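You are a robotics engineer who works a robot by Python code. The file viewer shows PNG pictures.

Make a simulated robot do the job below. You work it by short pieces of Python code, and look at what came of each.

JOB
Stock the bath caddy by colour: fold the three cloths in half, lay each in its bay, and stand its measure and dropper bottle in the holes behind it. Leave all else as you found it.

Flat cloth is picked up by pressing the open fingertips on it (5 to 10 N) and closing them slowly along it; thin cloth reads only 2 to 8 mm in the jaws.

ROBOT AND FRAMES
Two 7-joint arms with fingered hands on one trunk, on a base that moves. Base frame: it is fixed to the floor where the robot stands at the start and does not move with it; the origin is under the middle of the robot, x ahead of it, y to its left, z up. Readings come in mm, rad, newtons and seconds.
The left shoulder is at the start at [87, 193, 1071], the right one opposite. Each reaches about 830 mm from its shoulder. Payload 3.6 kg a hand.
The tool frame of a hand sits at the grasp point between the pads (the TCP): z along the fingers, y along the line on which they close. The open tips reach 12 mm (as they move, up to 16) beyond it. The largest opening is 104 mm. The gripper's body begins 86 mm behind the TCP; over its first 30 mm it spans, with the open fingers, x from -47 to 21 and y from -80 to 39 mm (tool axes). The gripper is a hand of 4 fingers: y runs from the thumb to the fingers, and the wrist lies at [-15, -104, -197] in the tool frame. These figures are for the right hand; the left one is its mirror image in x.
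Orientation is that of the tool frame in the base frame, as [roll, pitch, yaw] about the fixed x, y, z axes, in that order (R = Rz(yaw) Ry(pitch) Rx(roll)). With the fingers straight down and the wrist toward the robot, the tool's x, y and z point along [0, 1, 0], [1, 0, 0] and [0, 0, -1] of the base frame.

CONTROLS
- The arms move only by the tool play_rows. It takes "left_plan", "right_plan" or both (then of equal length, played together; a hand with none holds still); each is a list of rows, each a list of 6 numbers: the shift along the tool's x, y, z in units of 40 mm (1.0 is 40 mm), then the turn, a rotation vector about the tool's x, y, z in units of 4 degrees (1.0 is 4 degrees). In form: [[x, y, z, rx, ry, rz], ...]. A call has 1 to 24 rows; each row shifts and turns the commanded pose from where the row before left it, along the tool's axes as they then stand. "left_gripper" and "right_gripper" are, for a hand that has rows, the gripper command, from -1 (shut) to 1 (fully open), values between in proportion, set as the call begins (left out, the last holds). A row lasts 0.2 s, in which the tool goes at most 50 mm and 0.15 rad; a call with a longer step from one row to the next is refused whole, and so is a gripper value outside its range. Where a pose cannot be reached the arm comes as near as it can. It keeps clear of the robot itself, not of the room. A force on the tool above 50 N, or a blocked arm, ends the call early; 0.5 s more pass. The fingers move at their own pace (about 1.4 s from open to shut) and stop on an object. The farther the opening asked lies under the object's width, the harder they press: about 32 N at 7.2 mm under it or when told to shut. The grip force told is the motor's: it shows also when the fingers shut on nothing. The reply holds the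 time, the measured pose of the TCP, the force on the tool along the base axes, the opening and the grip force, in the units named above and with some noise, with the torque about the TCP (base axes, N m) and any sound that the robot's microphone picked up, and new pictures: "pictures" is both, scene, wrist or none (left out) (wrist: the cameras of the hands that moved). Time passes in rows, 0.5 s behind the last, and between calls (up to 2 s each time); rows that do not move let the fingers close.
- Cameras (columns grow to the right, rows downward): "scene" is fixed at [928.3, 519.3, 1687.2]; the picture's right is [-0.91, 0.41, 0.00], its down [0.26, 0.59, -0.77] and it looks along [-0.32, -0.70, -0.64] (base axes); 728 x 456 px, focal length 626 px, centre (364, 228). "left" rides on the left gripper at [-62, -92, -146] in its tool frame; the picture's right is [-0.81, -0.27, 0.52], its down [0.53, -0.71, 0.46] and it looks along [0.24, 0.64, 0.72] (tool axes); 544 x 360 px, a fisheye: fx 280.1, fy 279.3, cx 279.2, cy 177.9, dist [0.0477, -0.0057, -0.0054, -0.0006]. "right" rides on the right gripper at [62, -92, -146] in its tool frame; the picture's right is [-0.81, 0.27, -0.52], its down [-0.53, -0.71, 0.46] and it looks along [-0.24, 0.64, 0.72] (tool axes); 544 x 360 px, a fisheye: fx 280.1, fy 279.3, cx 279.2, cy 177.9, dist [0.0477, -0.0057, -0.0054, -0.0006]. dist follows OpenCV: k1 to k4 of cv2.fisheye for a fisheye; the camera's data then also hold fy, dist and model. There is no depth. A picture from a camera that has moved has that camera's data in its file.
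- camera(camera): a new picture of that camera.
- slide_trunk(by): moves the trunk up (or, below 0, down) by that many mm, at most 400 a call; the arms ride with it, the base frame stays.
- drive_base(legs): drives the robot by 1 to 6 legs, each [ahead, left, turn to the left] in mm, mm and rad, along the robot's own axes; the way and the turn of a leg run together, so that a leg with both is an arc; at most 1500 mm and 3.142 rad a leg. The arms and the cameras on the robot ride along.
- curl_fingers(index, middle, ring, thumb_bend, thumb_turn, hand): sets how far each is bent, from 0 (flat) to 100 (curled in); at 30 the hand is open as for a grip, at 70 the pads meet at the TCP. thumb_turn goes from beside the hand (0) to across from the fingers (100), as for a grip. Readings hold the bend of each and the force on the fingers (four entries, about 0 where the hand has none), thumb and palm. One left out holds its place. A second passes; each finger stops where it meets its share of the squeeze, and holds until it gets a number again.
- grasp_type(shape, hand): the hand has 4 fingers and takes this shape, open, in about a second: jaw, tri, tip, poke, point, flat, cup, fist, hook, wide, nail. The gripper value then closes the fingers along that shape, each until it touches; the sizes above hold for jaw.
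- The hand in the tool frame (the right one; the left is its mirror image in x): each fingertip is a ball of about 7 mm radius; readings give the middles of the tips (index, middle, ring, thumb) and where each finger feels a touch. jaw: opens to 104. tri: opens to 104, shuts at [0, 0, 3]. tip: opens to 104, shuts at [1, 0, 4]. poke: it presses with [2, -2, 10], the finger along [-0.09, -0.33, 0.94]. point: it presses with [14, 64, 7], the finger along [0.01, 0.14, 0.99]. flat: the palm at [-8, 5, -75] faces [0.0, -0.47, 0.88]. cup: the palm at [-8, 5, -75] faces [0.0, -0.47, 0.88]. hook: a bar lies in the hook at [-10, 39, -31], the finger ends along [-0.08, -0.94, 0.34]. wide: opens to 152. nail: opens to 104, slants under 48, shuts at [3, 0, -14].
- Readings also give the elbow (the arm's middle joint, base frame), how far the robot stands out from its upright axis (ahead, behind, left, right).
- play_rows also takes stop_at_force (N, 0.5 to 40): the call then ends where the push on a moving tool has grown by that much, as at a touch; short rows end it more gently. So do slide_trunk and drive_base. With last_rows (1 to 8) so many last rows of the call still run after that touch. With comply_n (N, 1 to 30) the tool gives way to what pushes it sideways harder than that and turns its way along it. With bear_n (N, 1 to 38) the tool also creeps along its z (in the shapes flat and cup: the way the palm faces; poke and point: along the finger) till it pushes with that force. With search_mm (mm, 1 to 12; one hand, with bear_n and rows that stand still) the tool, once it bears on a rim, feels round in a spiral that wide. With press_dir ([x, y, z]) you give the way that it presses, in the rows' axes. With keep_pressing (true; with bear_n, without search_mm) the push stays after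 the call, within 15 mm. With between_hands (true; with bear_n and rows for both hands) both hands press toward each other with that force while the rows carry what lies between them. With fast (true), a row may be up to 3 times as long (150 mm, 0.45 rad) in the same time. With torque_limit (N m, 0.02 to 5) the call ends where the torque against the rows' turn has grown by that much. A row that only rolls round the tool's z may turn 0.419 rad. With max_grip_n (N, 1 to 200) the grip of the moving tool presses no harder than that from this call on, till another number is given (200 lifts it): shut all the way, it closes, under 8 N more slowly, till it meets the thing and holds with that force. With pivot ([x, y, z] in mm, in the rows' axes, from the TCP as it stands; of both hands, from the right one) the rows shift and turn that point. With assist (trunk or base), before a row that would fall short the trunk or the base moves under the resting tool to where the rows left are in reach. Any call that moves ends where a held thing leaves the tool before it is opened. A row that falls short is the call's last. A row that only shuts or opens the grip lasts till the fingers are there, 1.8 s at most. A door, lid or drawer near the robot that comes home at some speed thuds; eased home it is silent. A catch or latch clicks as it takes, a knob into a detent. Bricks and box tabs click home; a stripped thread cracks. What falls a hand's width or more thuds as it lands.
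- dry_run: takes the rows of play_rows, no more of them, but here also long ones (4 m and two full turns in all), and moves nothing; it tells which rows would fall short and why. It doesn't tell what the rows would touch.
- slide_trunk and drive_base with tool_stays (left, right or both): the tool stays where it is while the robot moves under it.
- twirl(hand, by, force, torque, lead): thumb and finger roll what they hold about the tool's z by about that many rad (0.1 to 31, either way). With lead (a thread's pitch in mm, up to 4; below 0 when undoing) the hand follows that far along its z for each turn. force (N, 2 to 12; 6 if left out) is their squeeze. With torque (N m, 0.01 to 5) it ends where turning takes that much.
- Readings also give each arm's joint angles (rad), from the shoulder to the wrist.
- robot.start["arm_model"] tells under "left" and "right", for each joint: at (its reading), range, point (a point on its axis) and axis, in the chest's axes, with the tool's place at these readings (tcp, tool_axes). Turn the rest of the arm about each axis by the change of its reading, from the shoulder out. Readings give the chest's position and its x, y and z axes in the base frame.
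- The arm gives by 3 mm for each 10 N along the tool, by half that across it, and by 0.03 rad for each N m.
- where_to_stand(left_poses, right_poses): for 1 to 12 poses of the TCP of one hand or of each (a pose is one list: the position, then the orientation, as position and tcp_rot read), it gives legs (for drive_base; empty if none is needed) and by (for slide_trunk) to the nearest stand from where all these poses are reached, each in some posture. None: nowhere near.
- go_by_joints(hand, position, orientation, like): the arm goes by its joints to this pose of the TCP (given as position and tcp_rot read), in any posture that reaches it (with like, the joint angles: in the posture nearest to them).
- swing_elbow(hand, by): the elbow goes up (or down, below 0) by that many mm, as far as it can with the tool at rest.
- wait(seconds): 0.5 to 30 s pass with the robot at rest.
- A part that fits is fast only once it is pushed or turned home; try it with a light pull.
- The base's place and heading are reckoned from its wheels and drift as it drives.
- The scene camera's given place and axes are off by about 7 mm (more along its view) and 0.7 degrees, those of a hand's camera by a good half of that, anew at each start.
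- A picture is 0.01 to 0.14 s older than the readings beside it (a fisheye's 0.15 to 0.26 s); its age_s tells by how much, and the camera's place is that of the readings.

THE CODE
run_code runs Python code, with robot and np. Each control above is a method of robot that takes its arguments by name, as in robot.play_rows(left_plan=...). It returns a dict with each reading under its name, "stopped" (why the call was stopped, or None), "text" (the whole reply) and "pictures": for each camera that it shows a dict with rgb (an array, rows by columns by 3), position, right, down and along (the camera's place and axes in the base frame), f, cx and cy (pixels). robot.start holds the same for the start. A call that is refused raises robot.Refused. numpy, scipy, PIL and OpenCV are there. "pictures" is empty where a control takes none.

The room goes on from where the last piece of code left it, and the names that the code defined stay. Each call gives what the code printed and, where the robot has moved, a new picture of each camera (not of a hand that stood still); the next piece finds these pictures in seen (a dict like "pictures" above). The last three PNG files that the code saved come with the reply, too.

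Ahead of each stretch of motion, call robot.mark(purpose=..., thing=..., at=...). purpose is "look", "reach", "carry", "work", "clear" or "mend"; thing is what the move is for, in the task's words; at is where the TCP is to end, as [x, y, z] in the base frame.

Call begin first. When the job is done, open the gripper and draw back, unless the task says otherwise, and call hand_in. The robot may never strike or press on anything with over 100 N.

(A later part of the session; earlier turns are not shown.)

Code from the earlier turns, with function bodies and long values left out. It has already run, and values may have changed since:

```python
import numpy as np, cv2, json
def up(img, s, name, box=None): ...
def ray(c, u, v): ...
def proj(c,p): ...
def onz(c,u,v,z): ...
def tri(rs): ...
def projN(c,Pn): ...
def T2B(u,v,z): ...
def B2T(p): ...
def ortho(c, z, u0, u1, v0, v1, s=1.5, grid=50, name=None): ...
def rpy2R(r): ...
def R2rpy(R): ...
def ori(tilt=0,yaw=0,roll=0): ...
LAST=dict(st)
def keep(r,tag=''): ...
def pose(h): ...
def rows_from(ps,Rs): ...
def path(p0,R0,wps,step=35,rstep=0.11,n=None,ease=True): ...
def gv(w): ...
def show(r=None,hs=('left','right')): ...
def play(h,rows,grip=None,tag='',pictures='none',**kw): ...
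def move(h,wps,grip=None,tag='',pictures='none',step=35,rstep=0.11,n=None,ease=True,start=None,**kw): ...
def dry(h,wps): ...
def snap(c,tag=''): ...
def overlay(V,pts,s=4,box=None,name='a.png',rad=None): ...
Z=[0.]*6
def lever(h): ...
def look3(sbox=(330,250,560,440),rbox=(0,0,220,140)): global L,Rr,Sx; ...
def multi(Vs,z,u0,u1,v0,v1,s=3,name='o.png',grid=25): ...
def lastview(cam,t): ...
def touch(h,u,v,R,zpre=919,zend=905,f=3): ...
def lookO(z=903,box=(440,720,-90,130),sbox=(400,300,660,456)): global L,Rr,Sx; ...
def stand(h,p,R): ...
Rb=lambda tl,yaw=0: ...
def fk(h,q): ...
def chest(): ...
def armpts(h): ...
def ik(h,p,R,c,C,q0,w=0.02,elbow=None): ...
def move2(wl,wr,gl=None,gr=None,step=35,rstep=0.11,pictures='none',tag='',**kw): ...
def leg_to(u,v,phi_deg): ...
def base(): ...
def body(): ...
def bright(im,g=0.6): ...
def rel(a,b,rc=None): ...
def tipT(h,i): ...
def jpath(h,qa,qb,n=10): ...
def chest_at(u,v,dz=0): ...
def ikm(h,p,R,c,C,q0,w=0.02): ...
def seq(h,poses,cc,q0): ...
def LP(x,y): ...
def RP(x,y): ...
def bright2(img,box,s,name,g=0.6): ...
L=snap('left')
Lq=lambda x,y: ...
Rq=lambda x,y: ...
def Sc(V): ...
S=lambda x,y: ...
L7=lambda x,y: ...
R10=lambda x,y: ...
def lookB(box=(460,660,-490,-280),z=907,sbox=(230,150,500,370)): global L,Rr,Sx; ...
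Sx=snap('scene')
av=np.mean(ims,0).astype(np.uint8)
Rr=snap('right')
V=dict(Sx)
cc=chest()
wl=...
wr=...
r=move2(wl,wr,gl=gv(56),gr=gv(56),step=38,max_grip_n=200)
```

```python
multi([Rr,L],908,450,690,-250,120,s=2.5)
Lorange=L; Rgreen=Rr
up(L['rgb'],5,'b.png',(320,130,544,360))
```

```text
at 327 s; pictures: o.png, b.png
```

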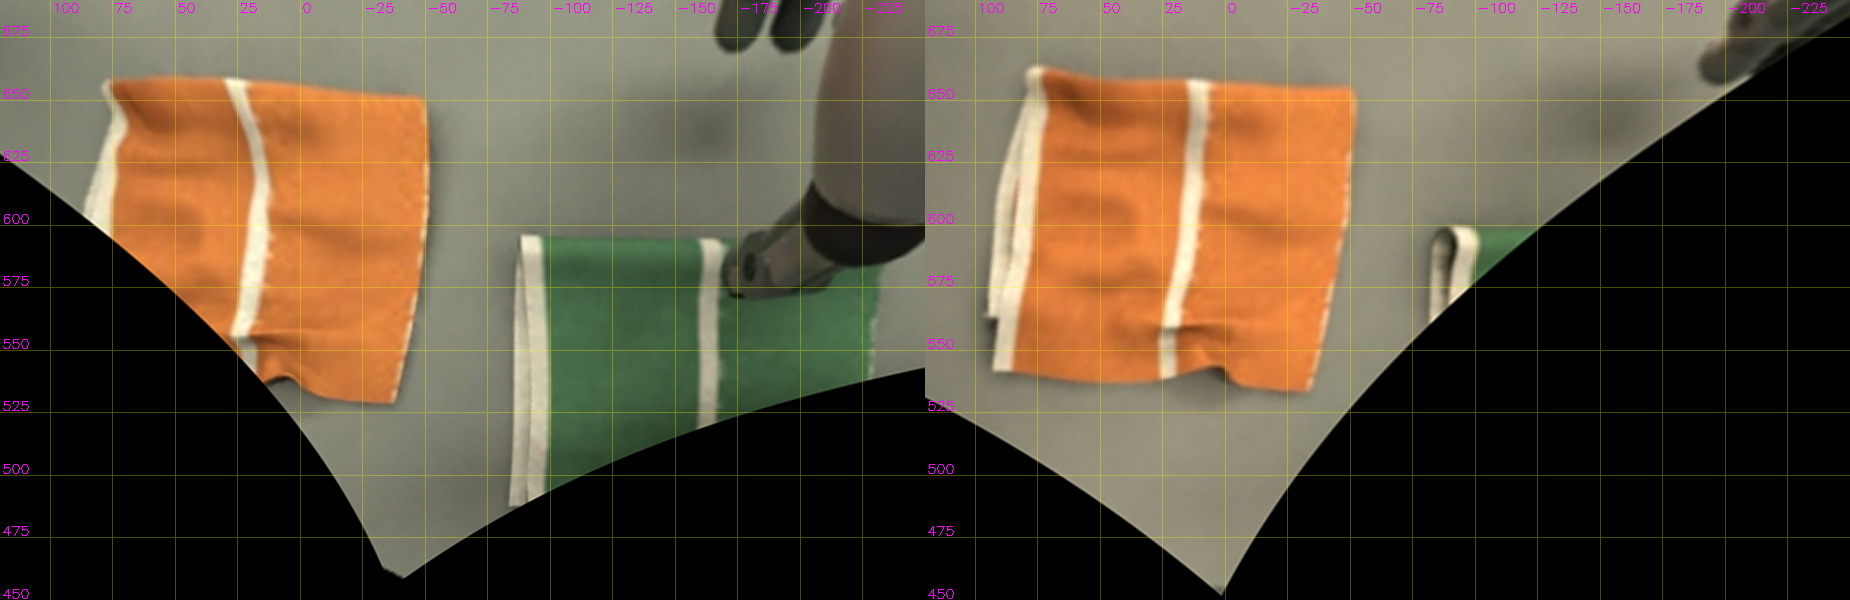

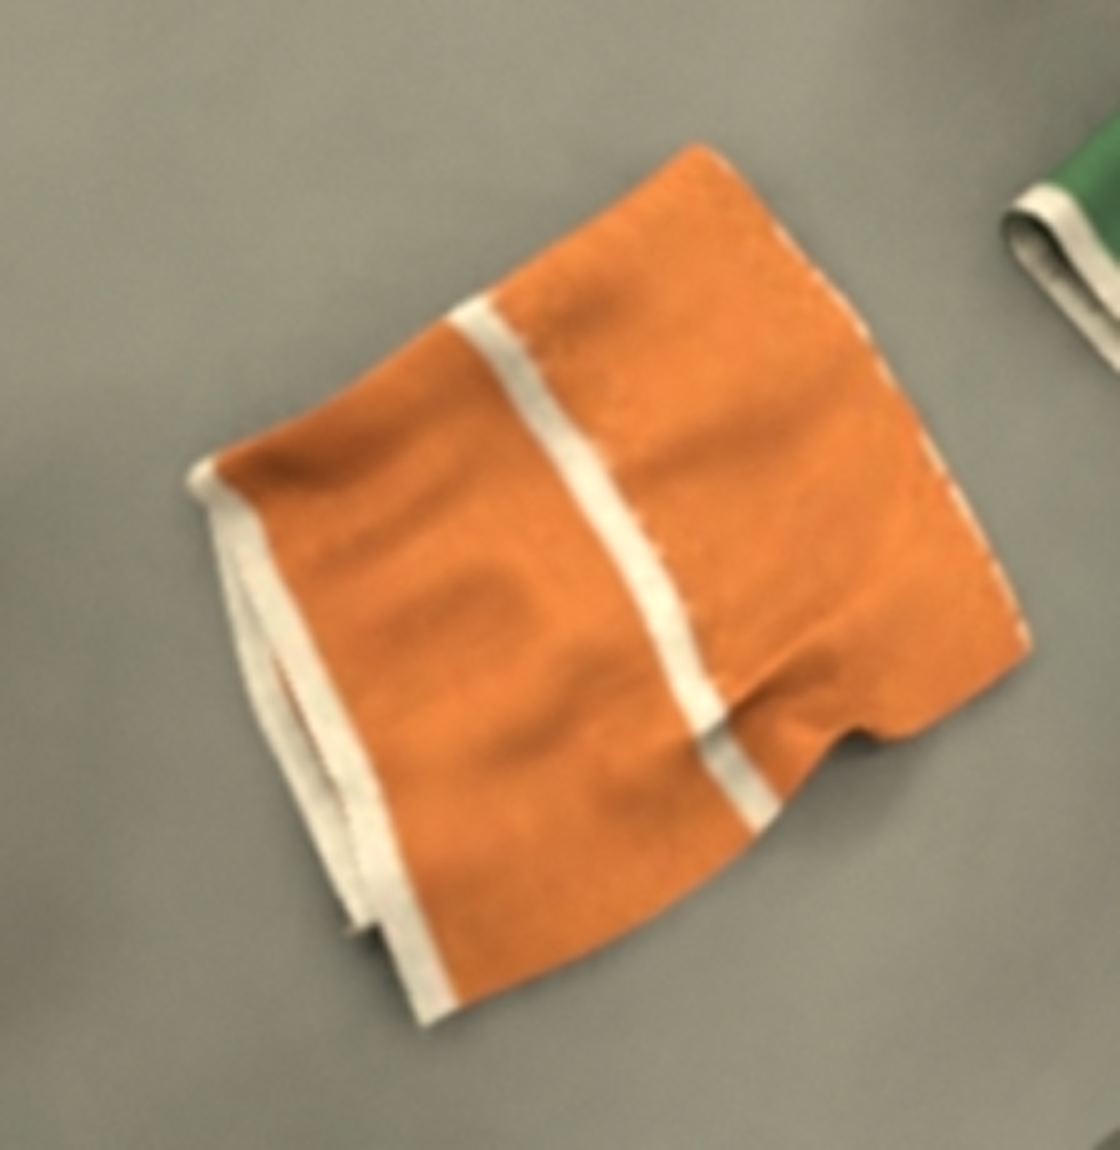

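```python
robot.mark(purpose='reach',thing='green cloth',at=list(T2B(577,-157,912)))
R=ori(1.5,-2)
r=move('right',[(T2B(599,-156,922),R)],step=16,ease=False)
r=move('right',[(T2B(599,-156,907),R)],step=3.5,ease=False,stop_at_force=1.5)
show(r,['right'])
for i in range(4): print(i, tipT('right',i))
Rr=snap('right'); up(Rr['rgb'],2.5,'a.png'); Sx=snap('scene'); up(Sx['rgb'],7,'c.png',(350,290,530,420))
```

```text
STOPPED: stopped in row 5 (right hand): the force on the tool changed by as much as was asked; the commanded pose now lies on the row's line, as far along as the tool got
right T [ 598.48 -154.94  914.5 ] z [   3.   -0. -100.] y [100.  -4.   3.] F [ 0.51 -0.05  1.  ] w 55.7 gf 0.1 ff [0.0, 0.1, 0.1, 0.1, 0.1, 0.0]
0 [ 634.26 -150.75  911.68]
1 [ 633.   -167.31  911.88]
2 [ 632.46 -183.9   915.2 ]
3 [ 562.59 -153.72  910.71]
at 329 s; pictures: scene, right, a.png, c.png
```

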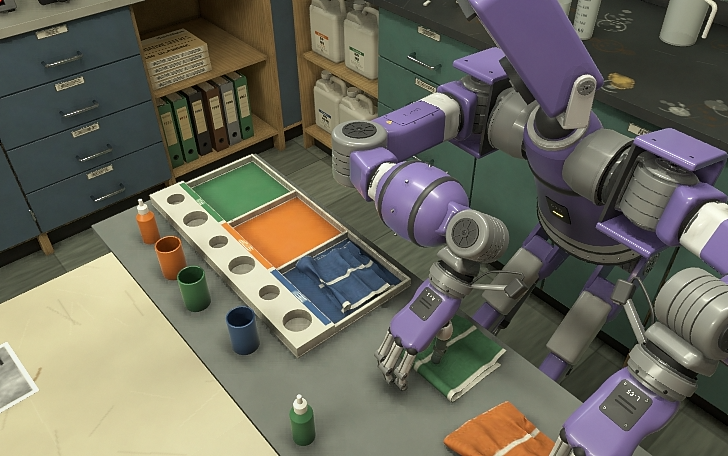

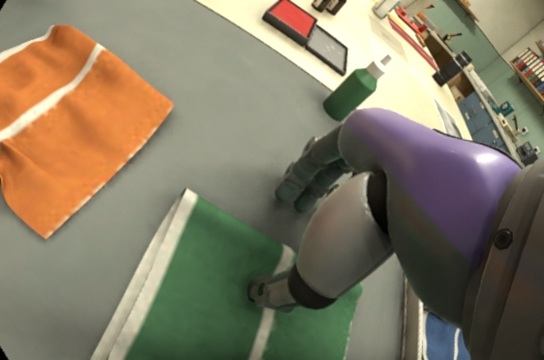

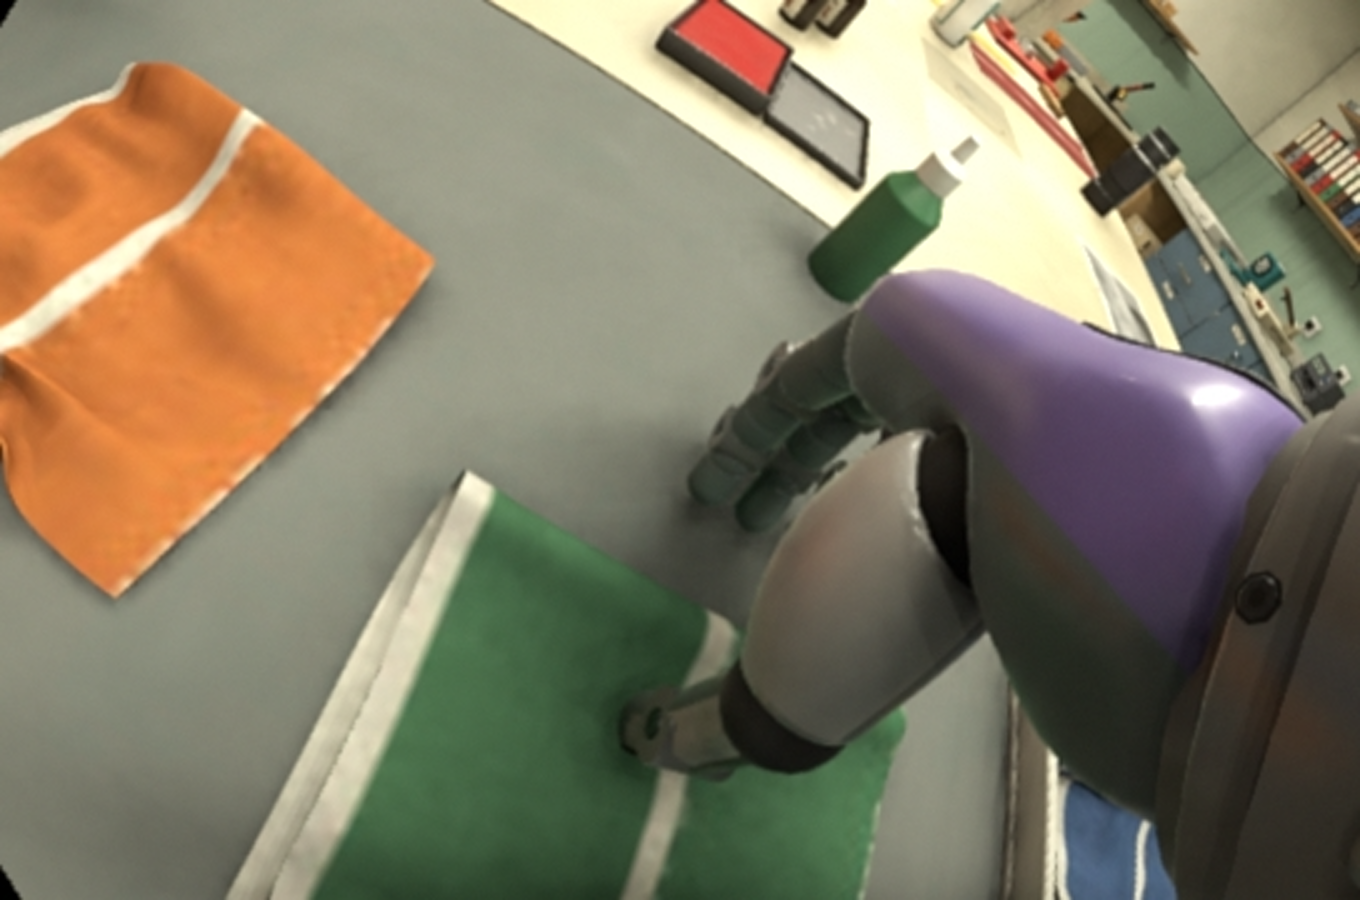

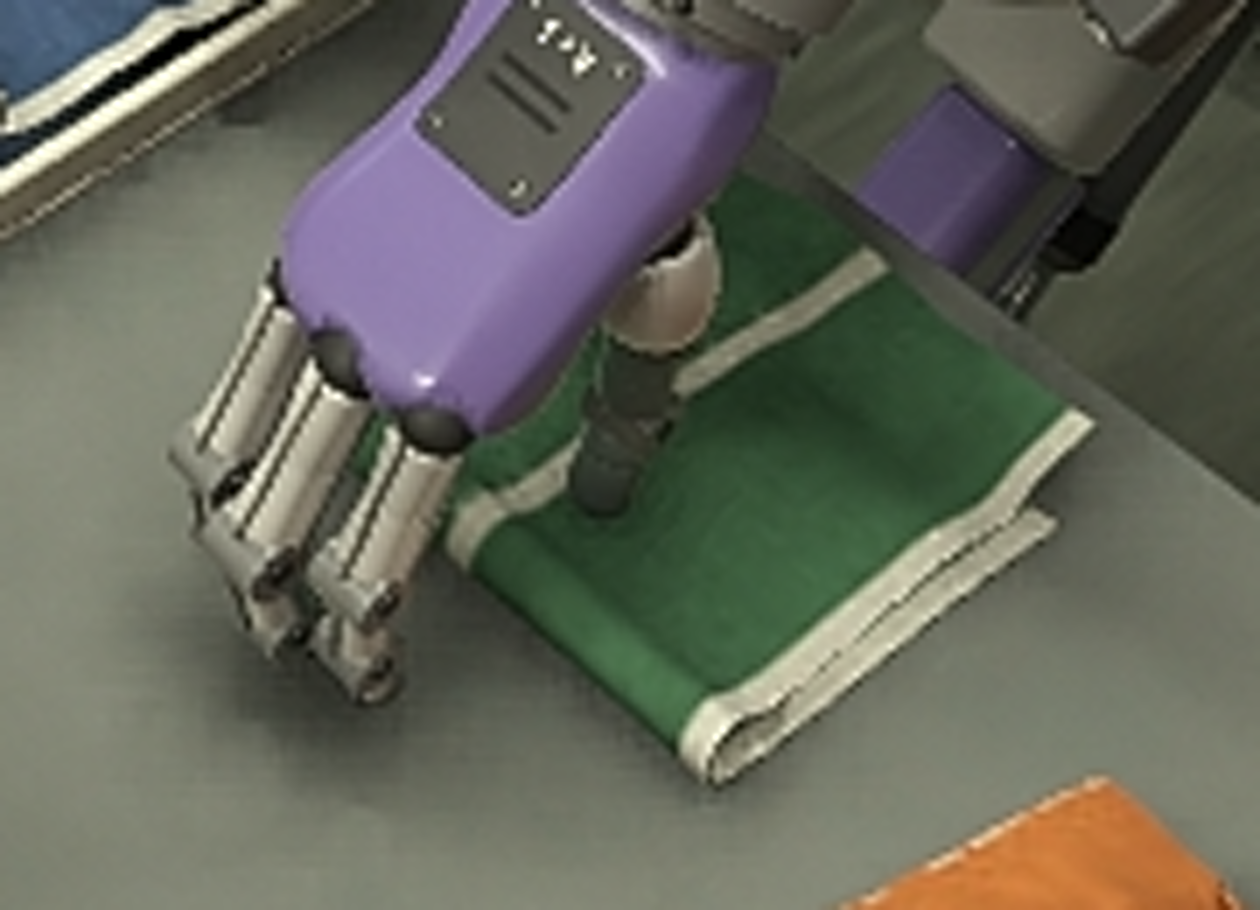

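```python
R=ori(0,-2)
r=move('right',[(T2B(577,-155,913.4),R)],grip=gv(26),n=3,ease=False,max_grip_n=6)
show(r,['right'])
for i in range(4): print(i, tipT('right',i))
Rr=snap('right'); up(Rr['rgb'],2.5,'a.png'); Sx=snap('scene'); up(Sx['rgb'],7,'c.png',(350,290,530,420))
```

```text
right T [ 577.66 -155.82  913.2 ] z [   0.   -0. -100.] y [100.  -3.   0.] F [-0.42  0.33  2.7 ] w 31.0 gf 3.4 ff [0.0, 0.0, 0.0, 0.0, 0.1, 0.0]
0 [ 598.62 -150.75  909.1 ]
1 [ 598.72 -167.76  909.15]
2 [ 595.42 -184.36  912.2 ]
3 [ 555.68 -154.69  909.89]
at 331 s; pictures: scene, right, a.png, c.png
```

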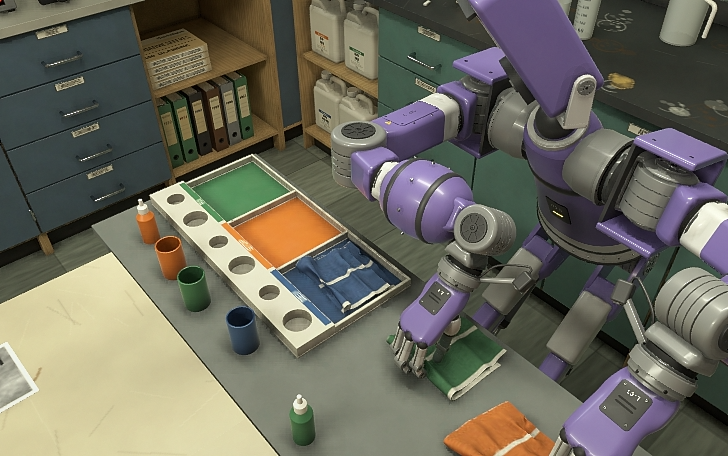

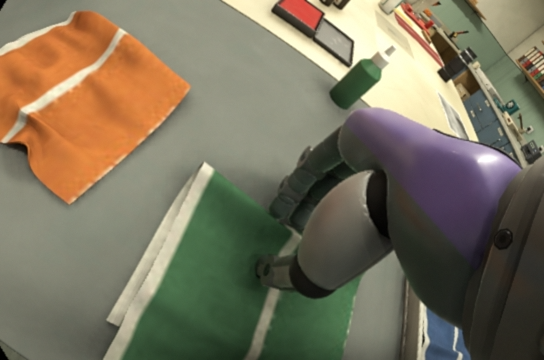

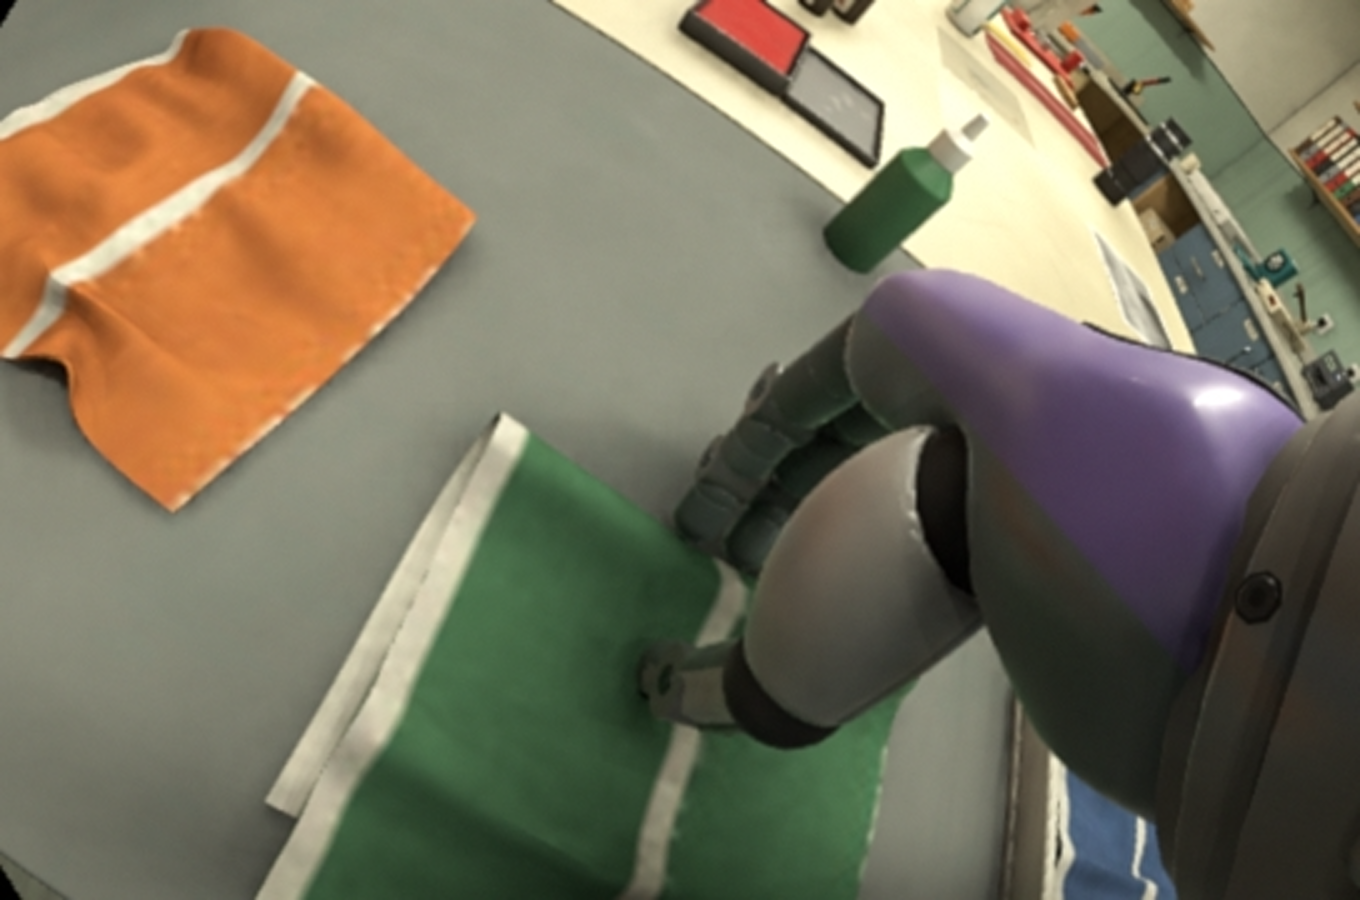

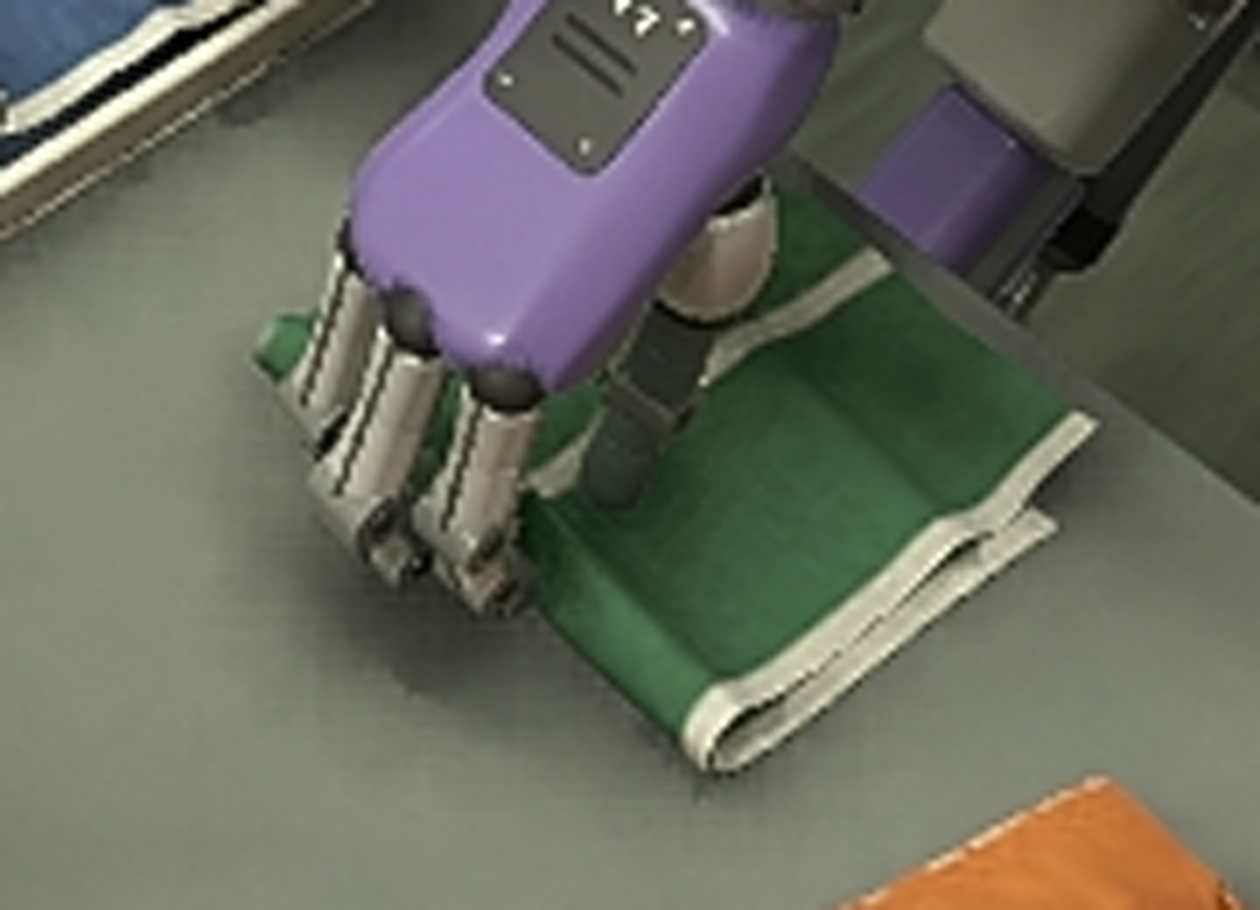

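```python
r=play('right',[Z]*3,grip=-1,max_grip_n=6)
show(r,['right'])
def tipTool(h,i):
    p,R=pose(h); return np.round(R.T@(T2B(*tipT(h,i))-p),1)
for i in range(4): print(i, tipTool('right',i))
Rr=snap('right'); up(Rr['rgb'],2.5,'a.png'); Sx=snap('scene'); up(Sx['rgb'],7,'c.png',(350,290,530,420))
```

```text
right T [ 577.98 -155.09  911.9 ] z [   0.   -0. -100.] y [100.  -3.   0.] F [ 0.26 -0.18 -0.1 ] w 17.2 gf 5.7 ff [0.0, 0.1, 0.0, 0.0, 0.0, 0.0]
0 [ 6.8 12.3  3.1]
1 [-11.   15.4   3. ]
2 [-27.9  12.    1.2]
3 [ 1.4 -9.6  1.3]
at 332 s; pictures: scene, right, a.png, c.png
```

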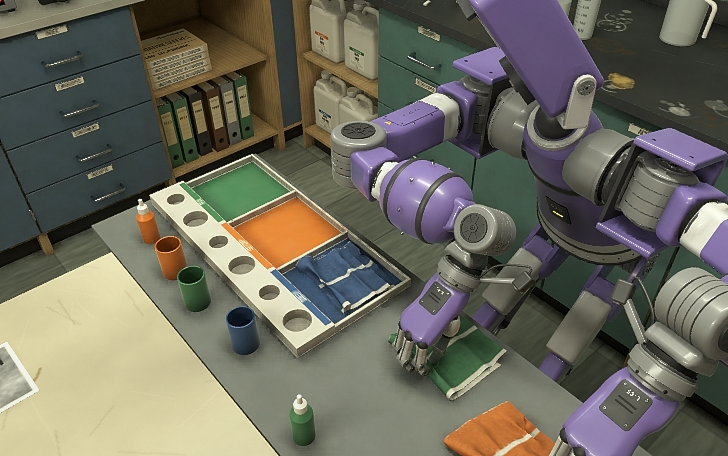

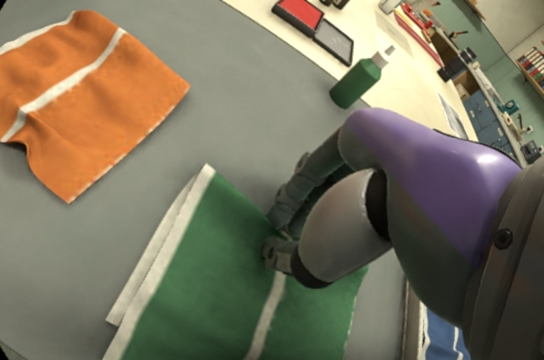

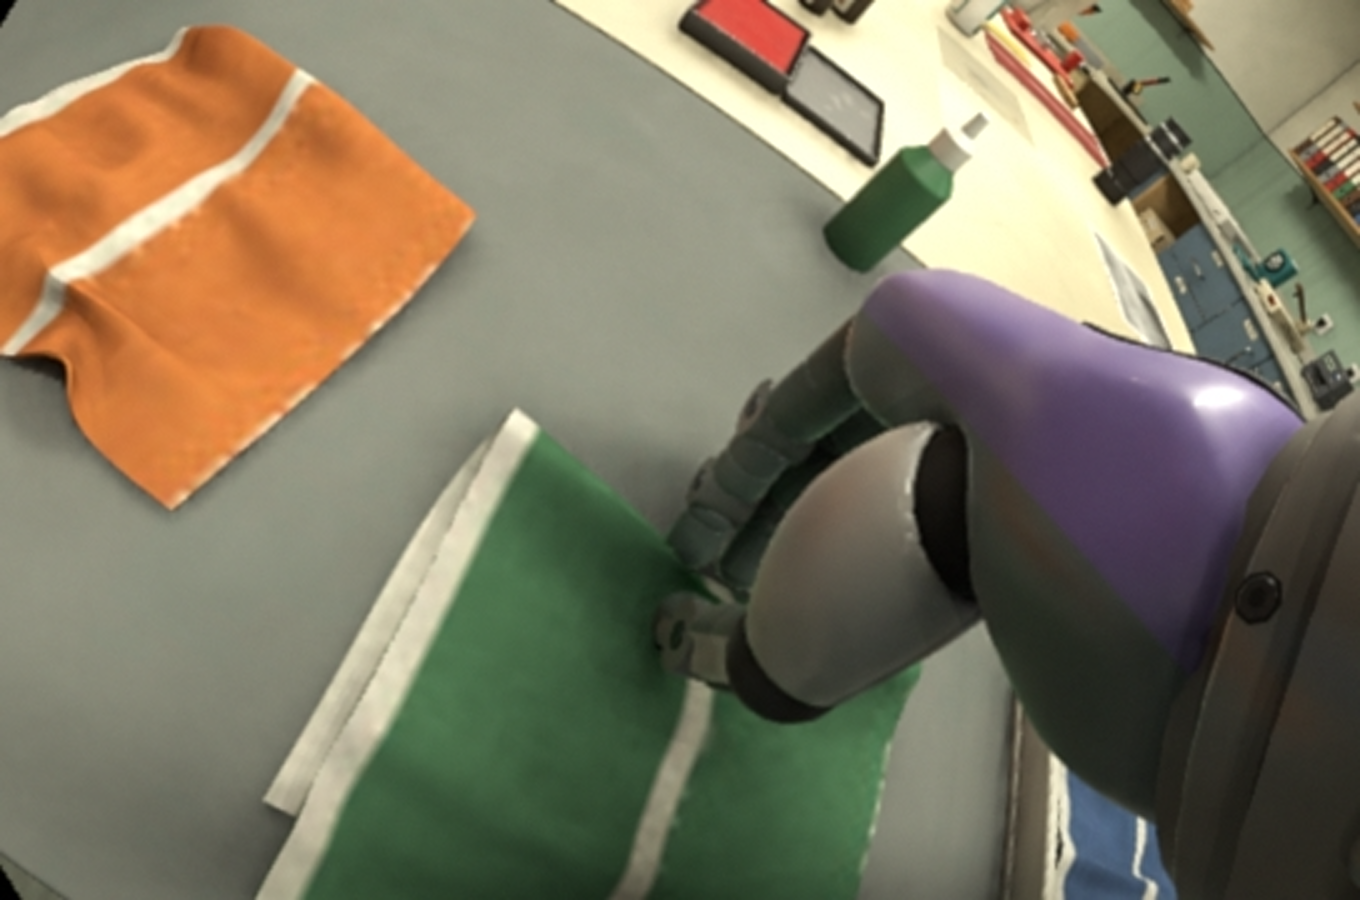

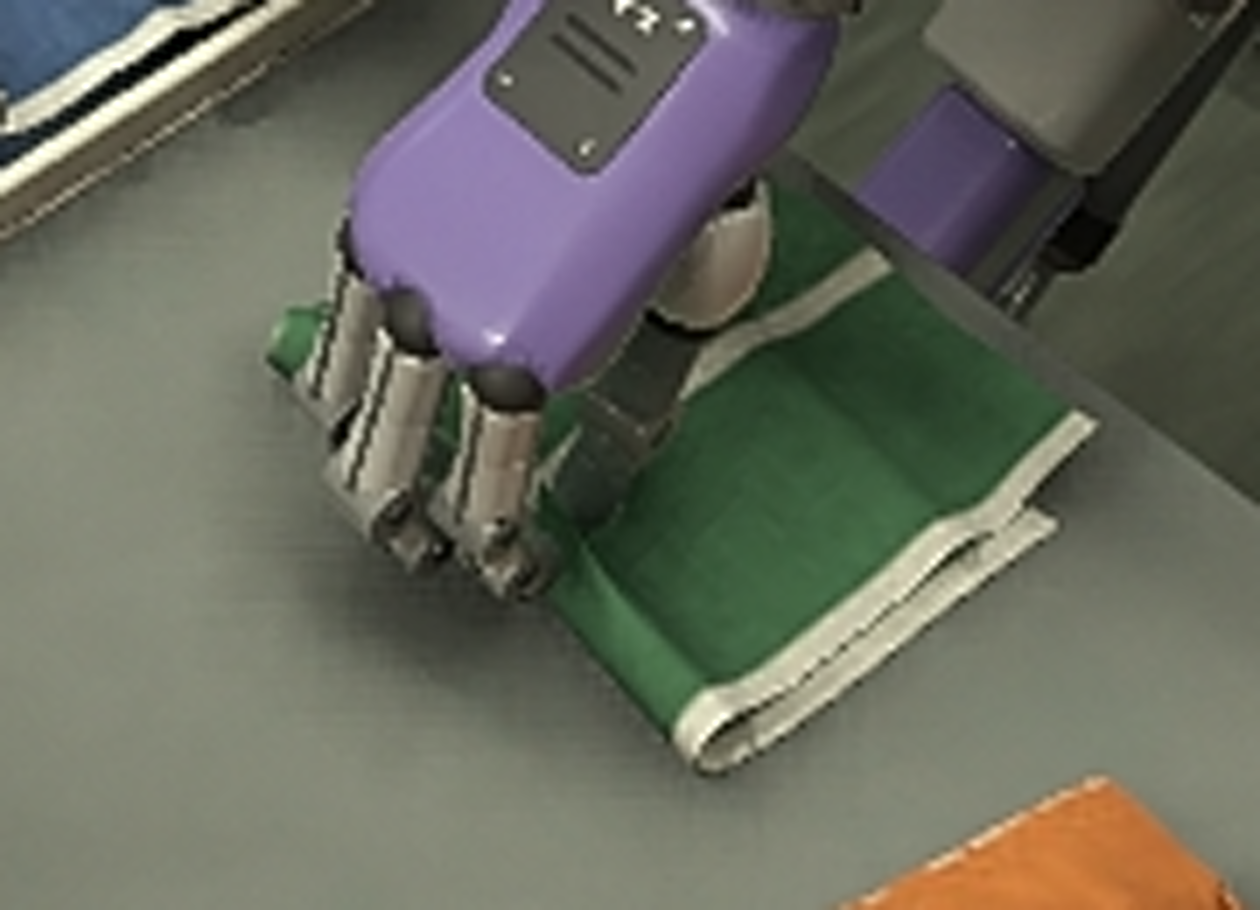

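```python
r=play('right',[Z]*4,grip=-1,max_grip_n=6)
show(r,['right'])
for i in range(4): print(i, tipTool('right',i))
Rr=snap('right'); up(Rr['rgb'],6,'a.png',(180,150,380,330)); Sx=snap('scene'); up(Sx['rgb'],7,'c.png',(350,290,530,420))
```

```text
right T [ 578.01 -154.99  912.  ] z [   0.   -0. -100.] y [100.  -3.   0.] F [0.94 0.35 0.1 ] w 8.8 gf 6.4 ff [0.0, 0.1, 0.0, 0.0, 0.1, 0.1]
0 [5.7 8.1 3.7]
1 [-11.1   9.6   2.6]
2 [-28.3   7.    0.6]
3 [ 1.3 -5.   1.3]
at 333 s; pictures: scene, right, a.png, c.png
```

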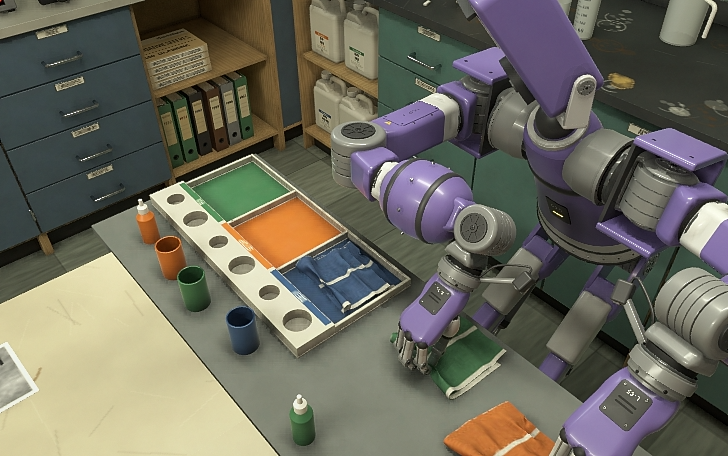

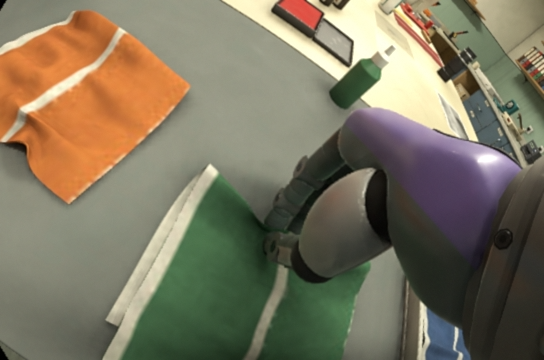

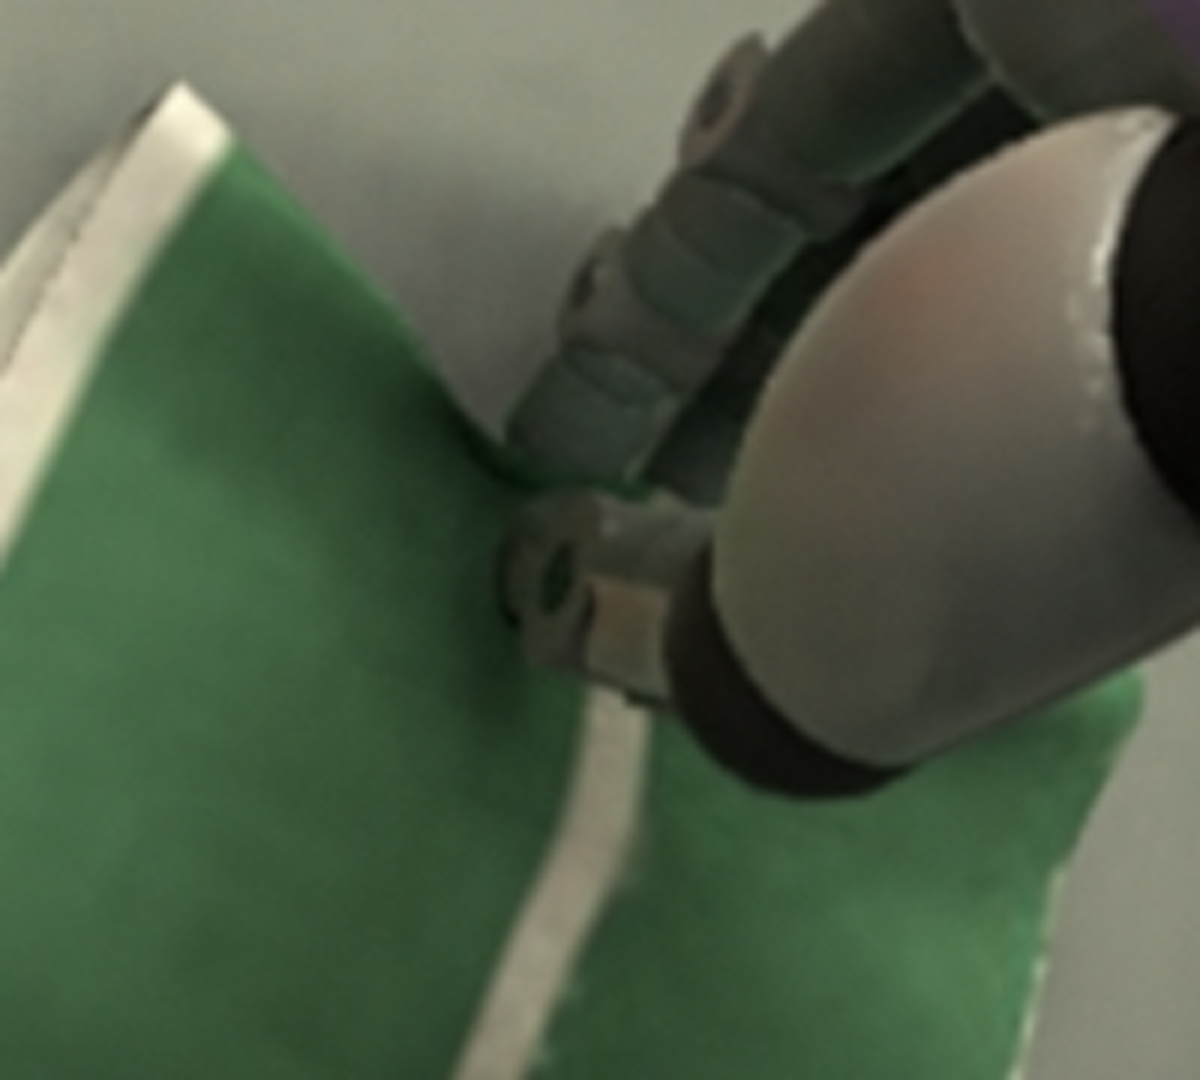

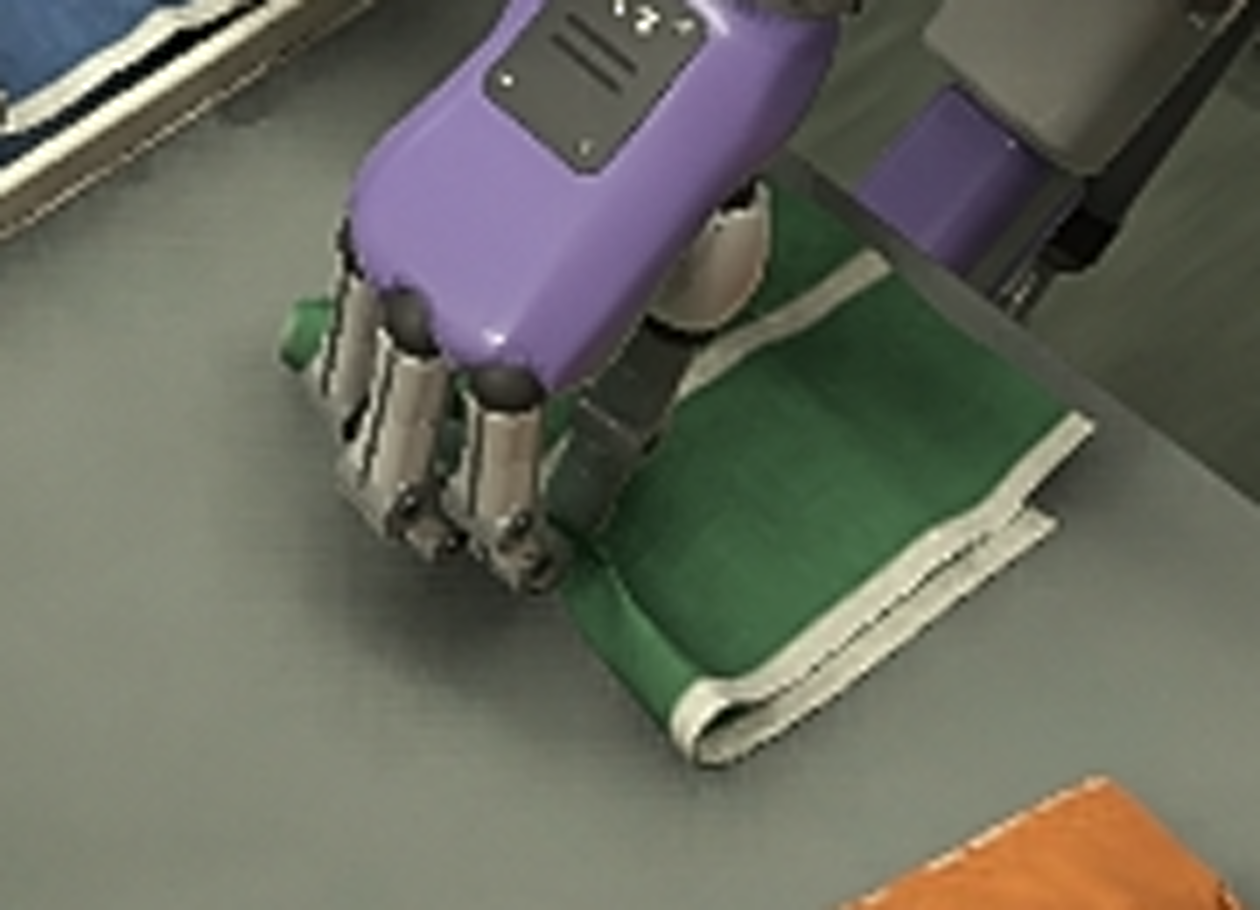

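```python
r=play('right',[Z]*3,grip=-1,max_grip_n=20)
show(r,['right'])
for i in range(4): print(i, tipTool('right',i))
Rr=snap('right'); up(Rr['rgb'],6,'a.png',(180,150,380,330)); Sx=snap('scene'); up(Sx['rgb'],7,'c.png',(350,290,530,420))
```

```text
right T [ 577.92 -154.96  912.2 ] z [   0.   -0. -100.] y [100.  -3.   0.] F [0.54 0.05 1.4 ] w 5.7 gf 20.8 ff [0.0, 0.0, 0.0, 0.1, 0.0, 0.1]
0 [6.  8.5 3.4]
1 [-11.3   7.    2.3]
2 [-27.8   5.2   0.7]
3 [ 0.9 -4.8  1.2]
at 334 s; pictures: scene, right, a.png, c.png
```

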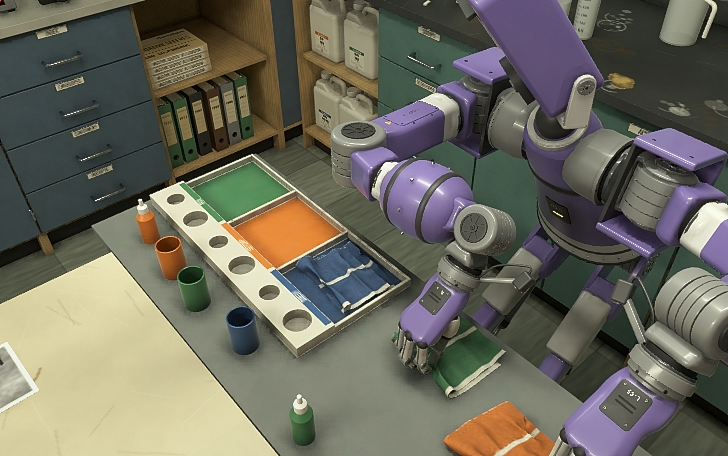

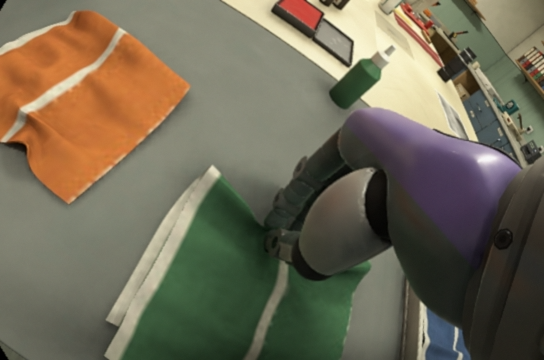

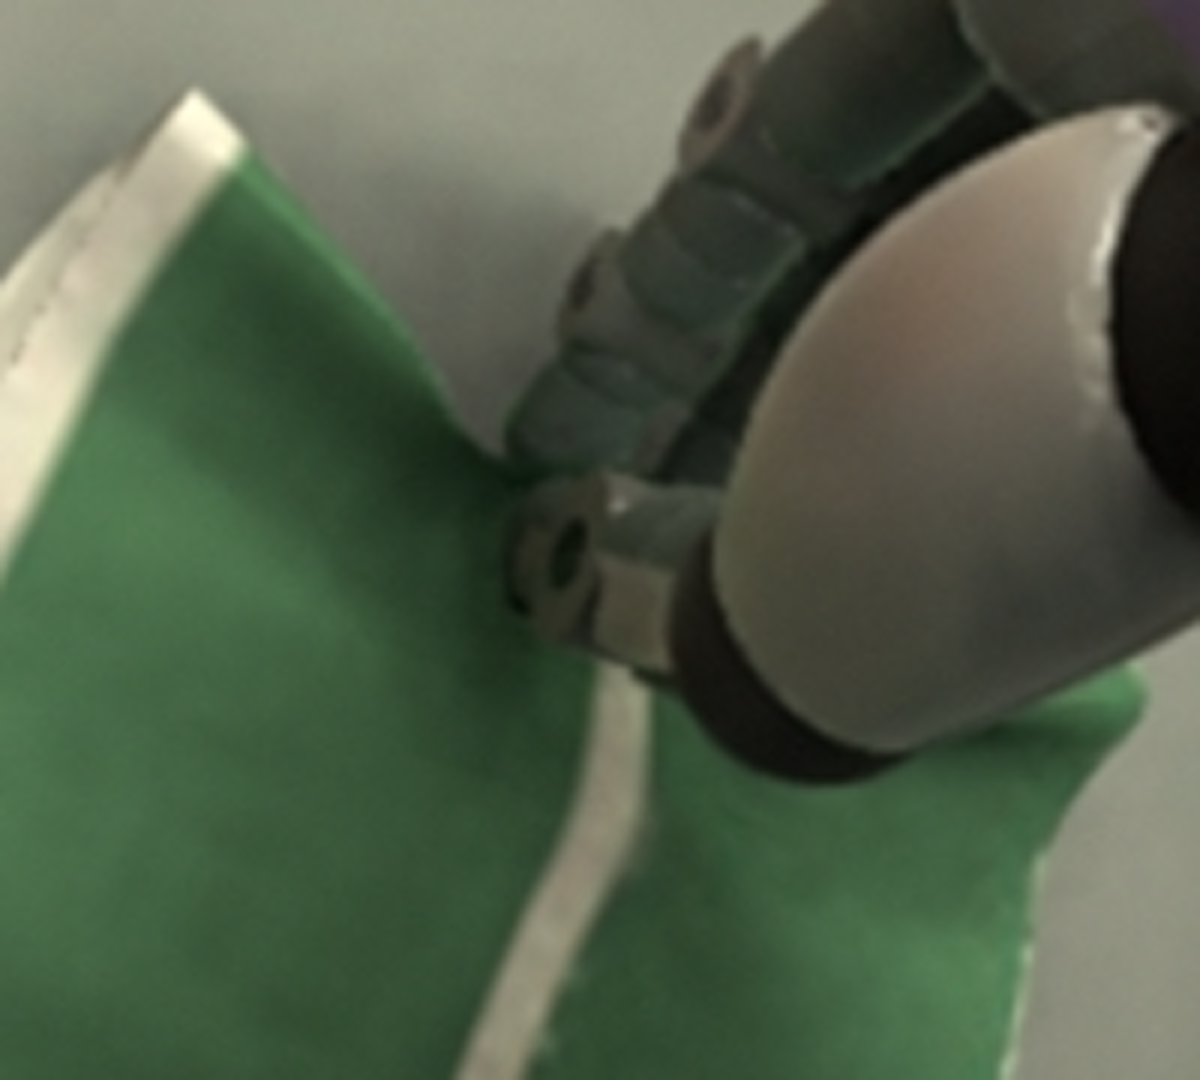

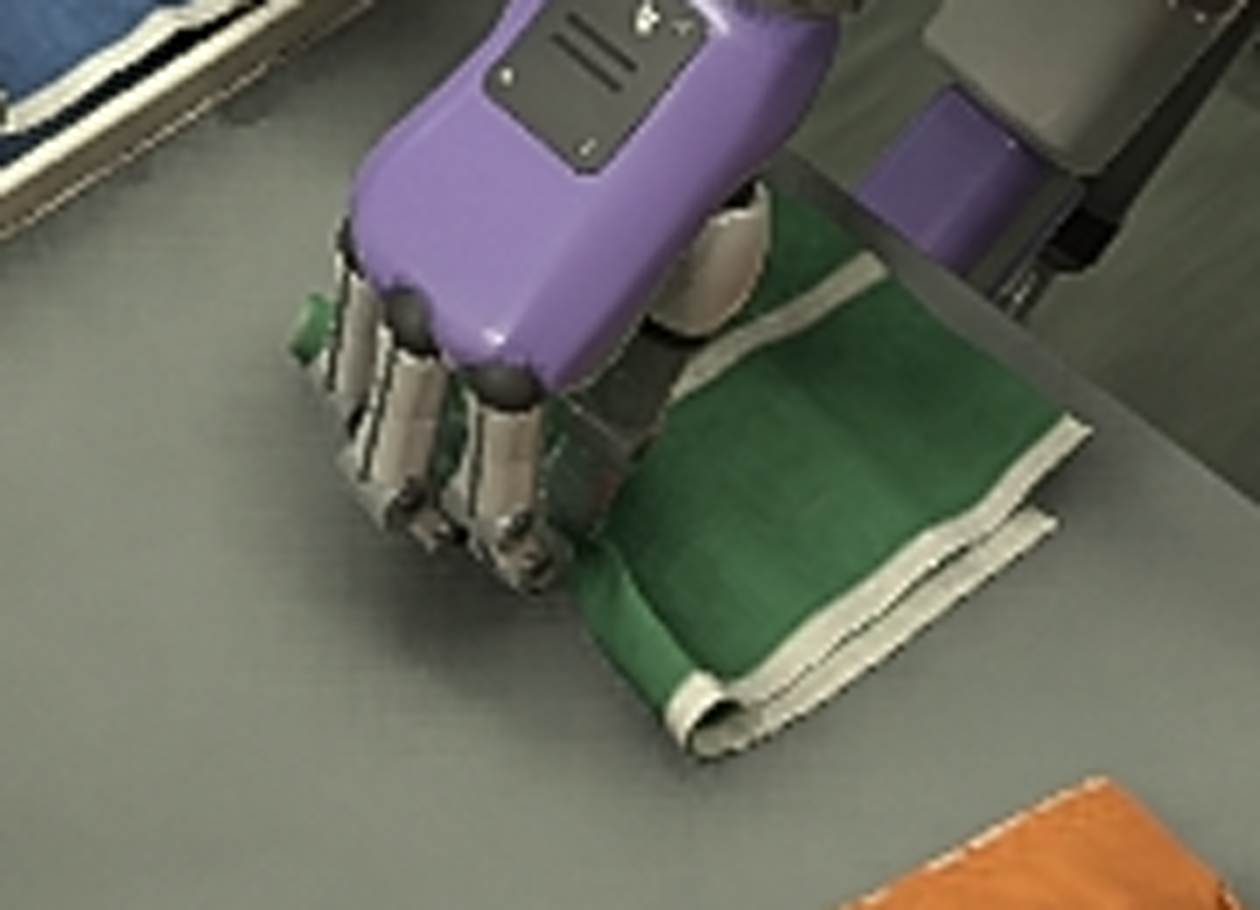

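```python
robot.mark(purpose='carry',thing='green cloth',at=list(T2B(600,-712,926)))
r=move('right',[(T2B(570,-155,965),ori(-3,-2))],step=14)
show(r,['right'])
for i in range(4): print(i, tipTool('right',i))
Rr=snap('right'); up(Rr['rgb'],6,'a.png',(180,150,380,330)); Sx=snap('scene'); up(Sx['rgb'],7,'c.png',(350,270,530,420))
```

```text
right T [ 568.57 -156.56  964.  ] z [  -5.    0. -100.] y [100.  -4.  -5.] F [ 0.3 -0.4 -0.6] w 2.2 gf 20.1 ff [0.1, 0.0, 0.0, 0.0, 0.0, 0.0]
0 [2.8 9.1 4.5]
1 [-10.7   6.1   3.3]
2 [-27.9   2.7   1.4]
3 [-0.4 -3.8  1.3]
at 336 s; pictures: scene, right, a.png, c.png
```

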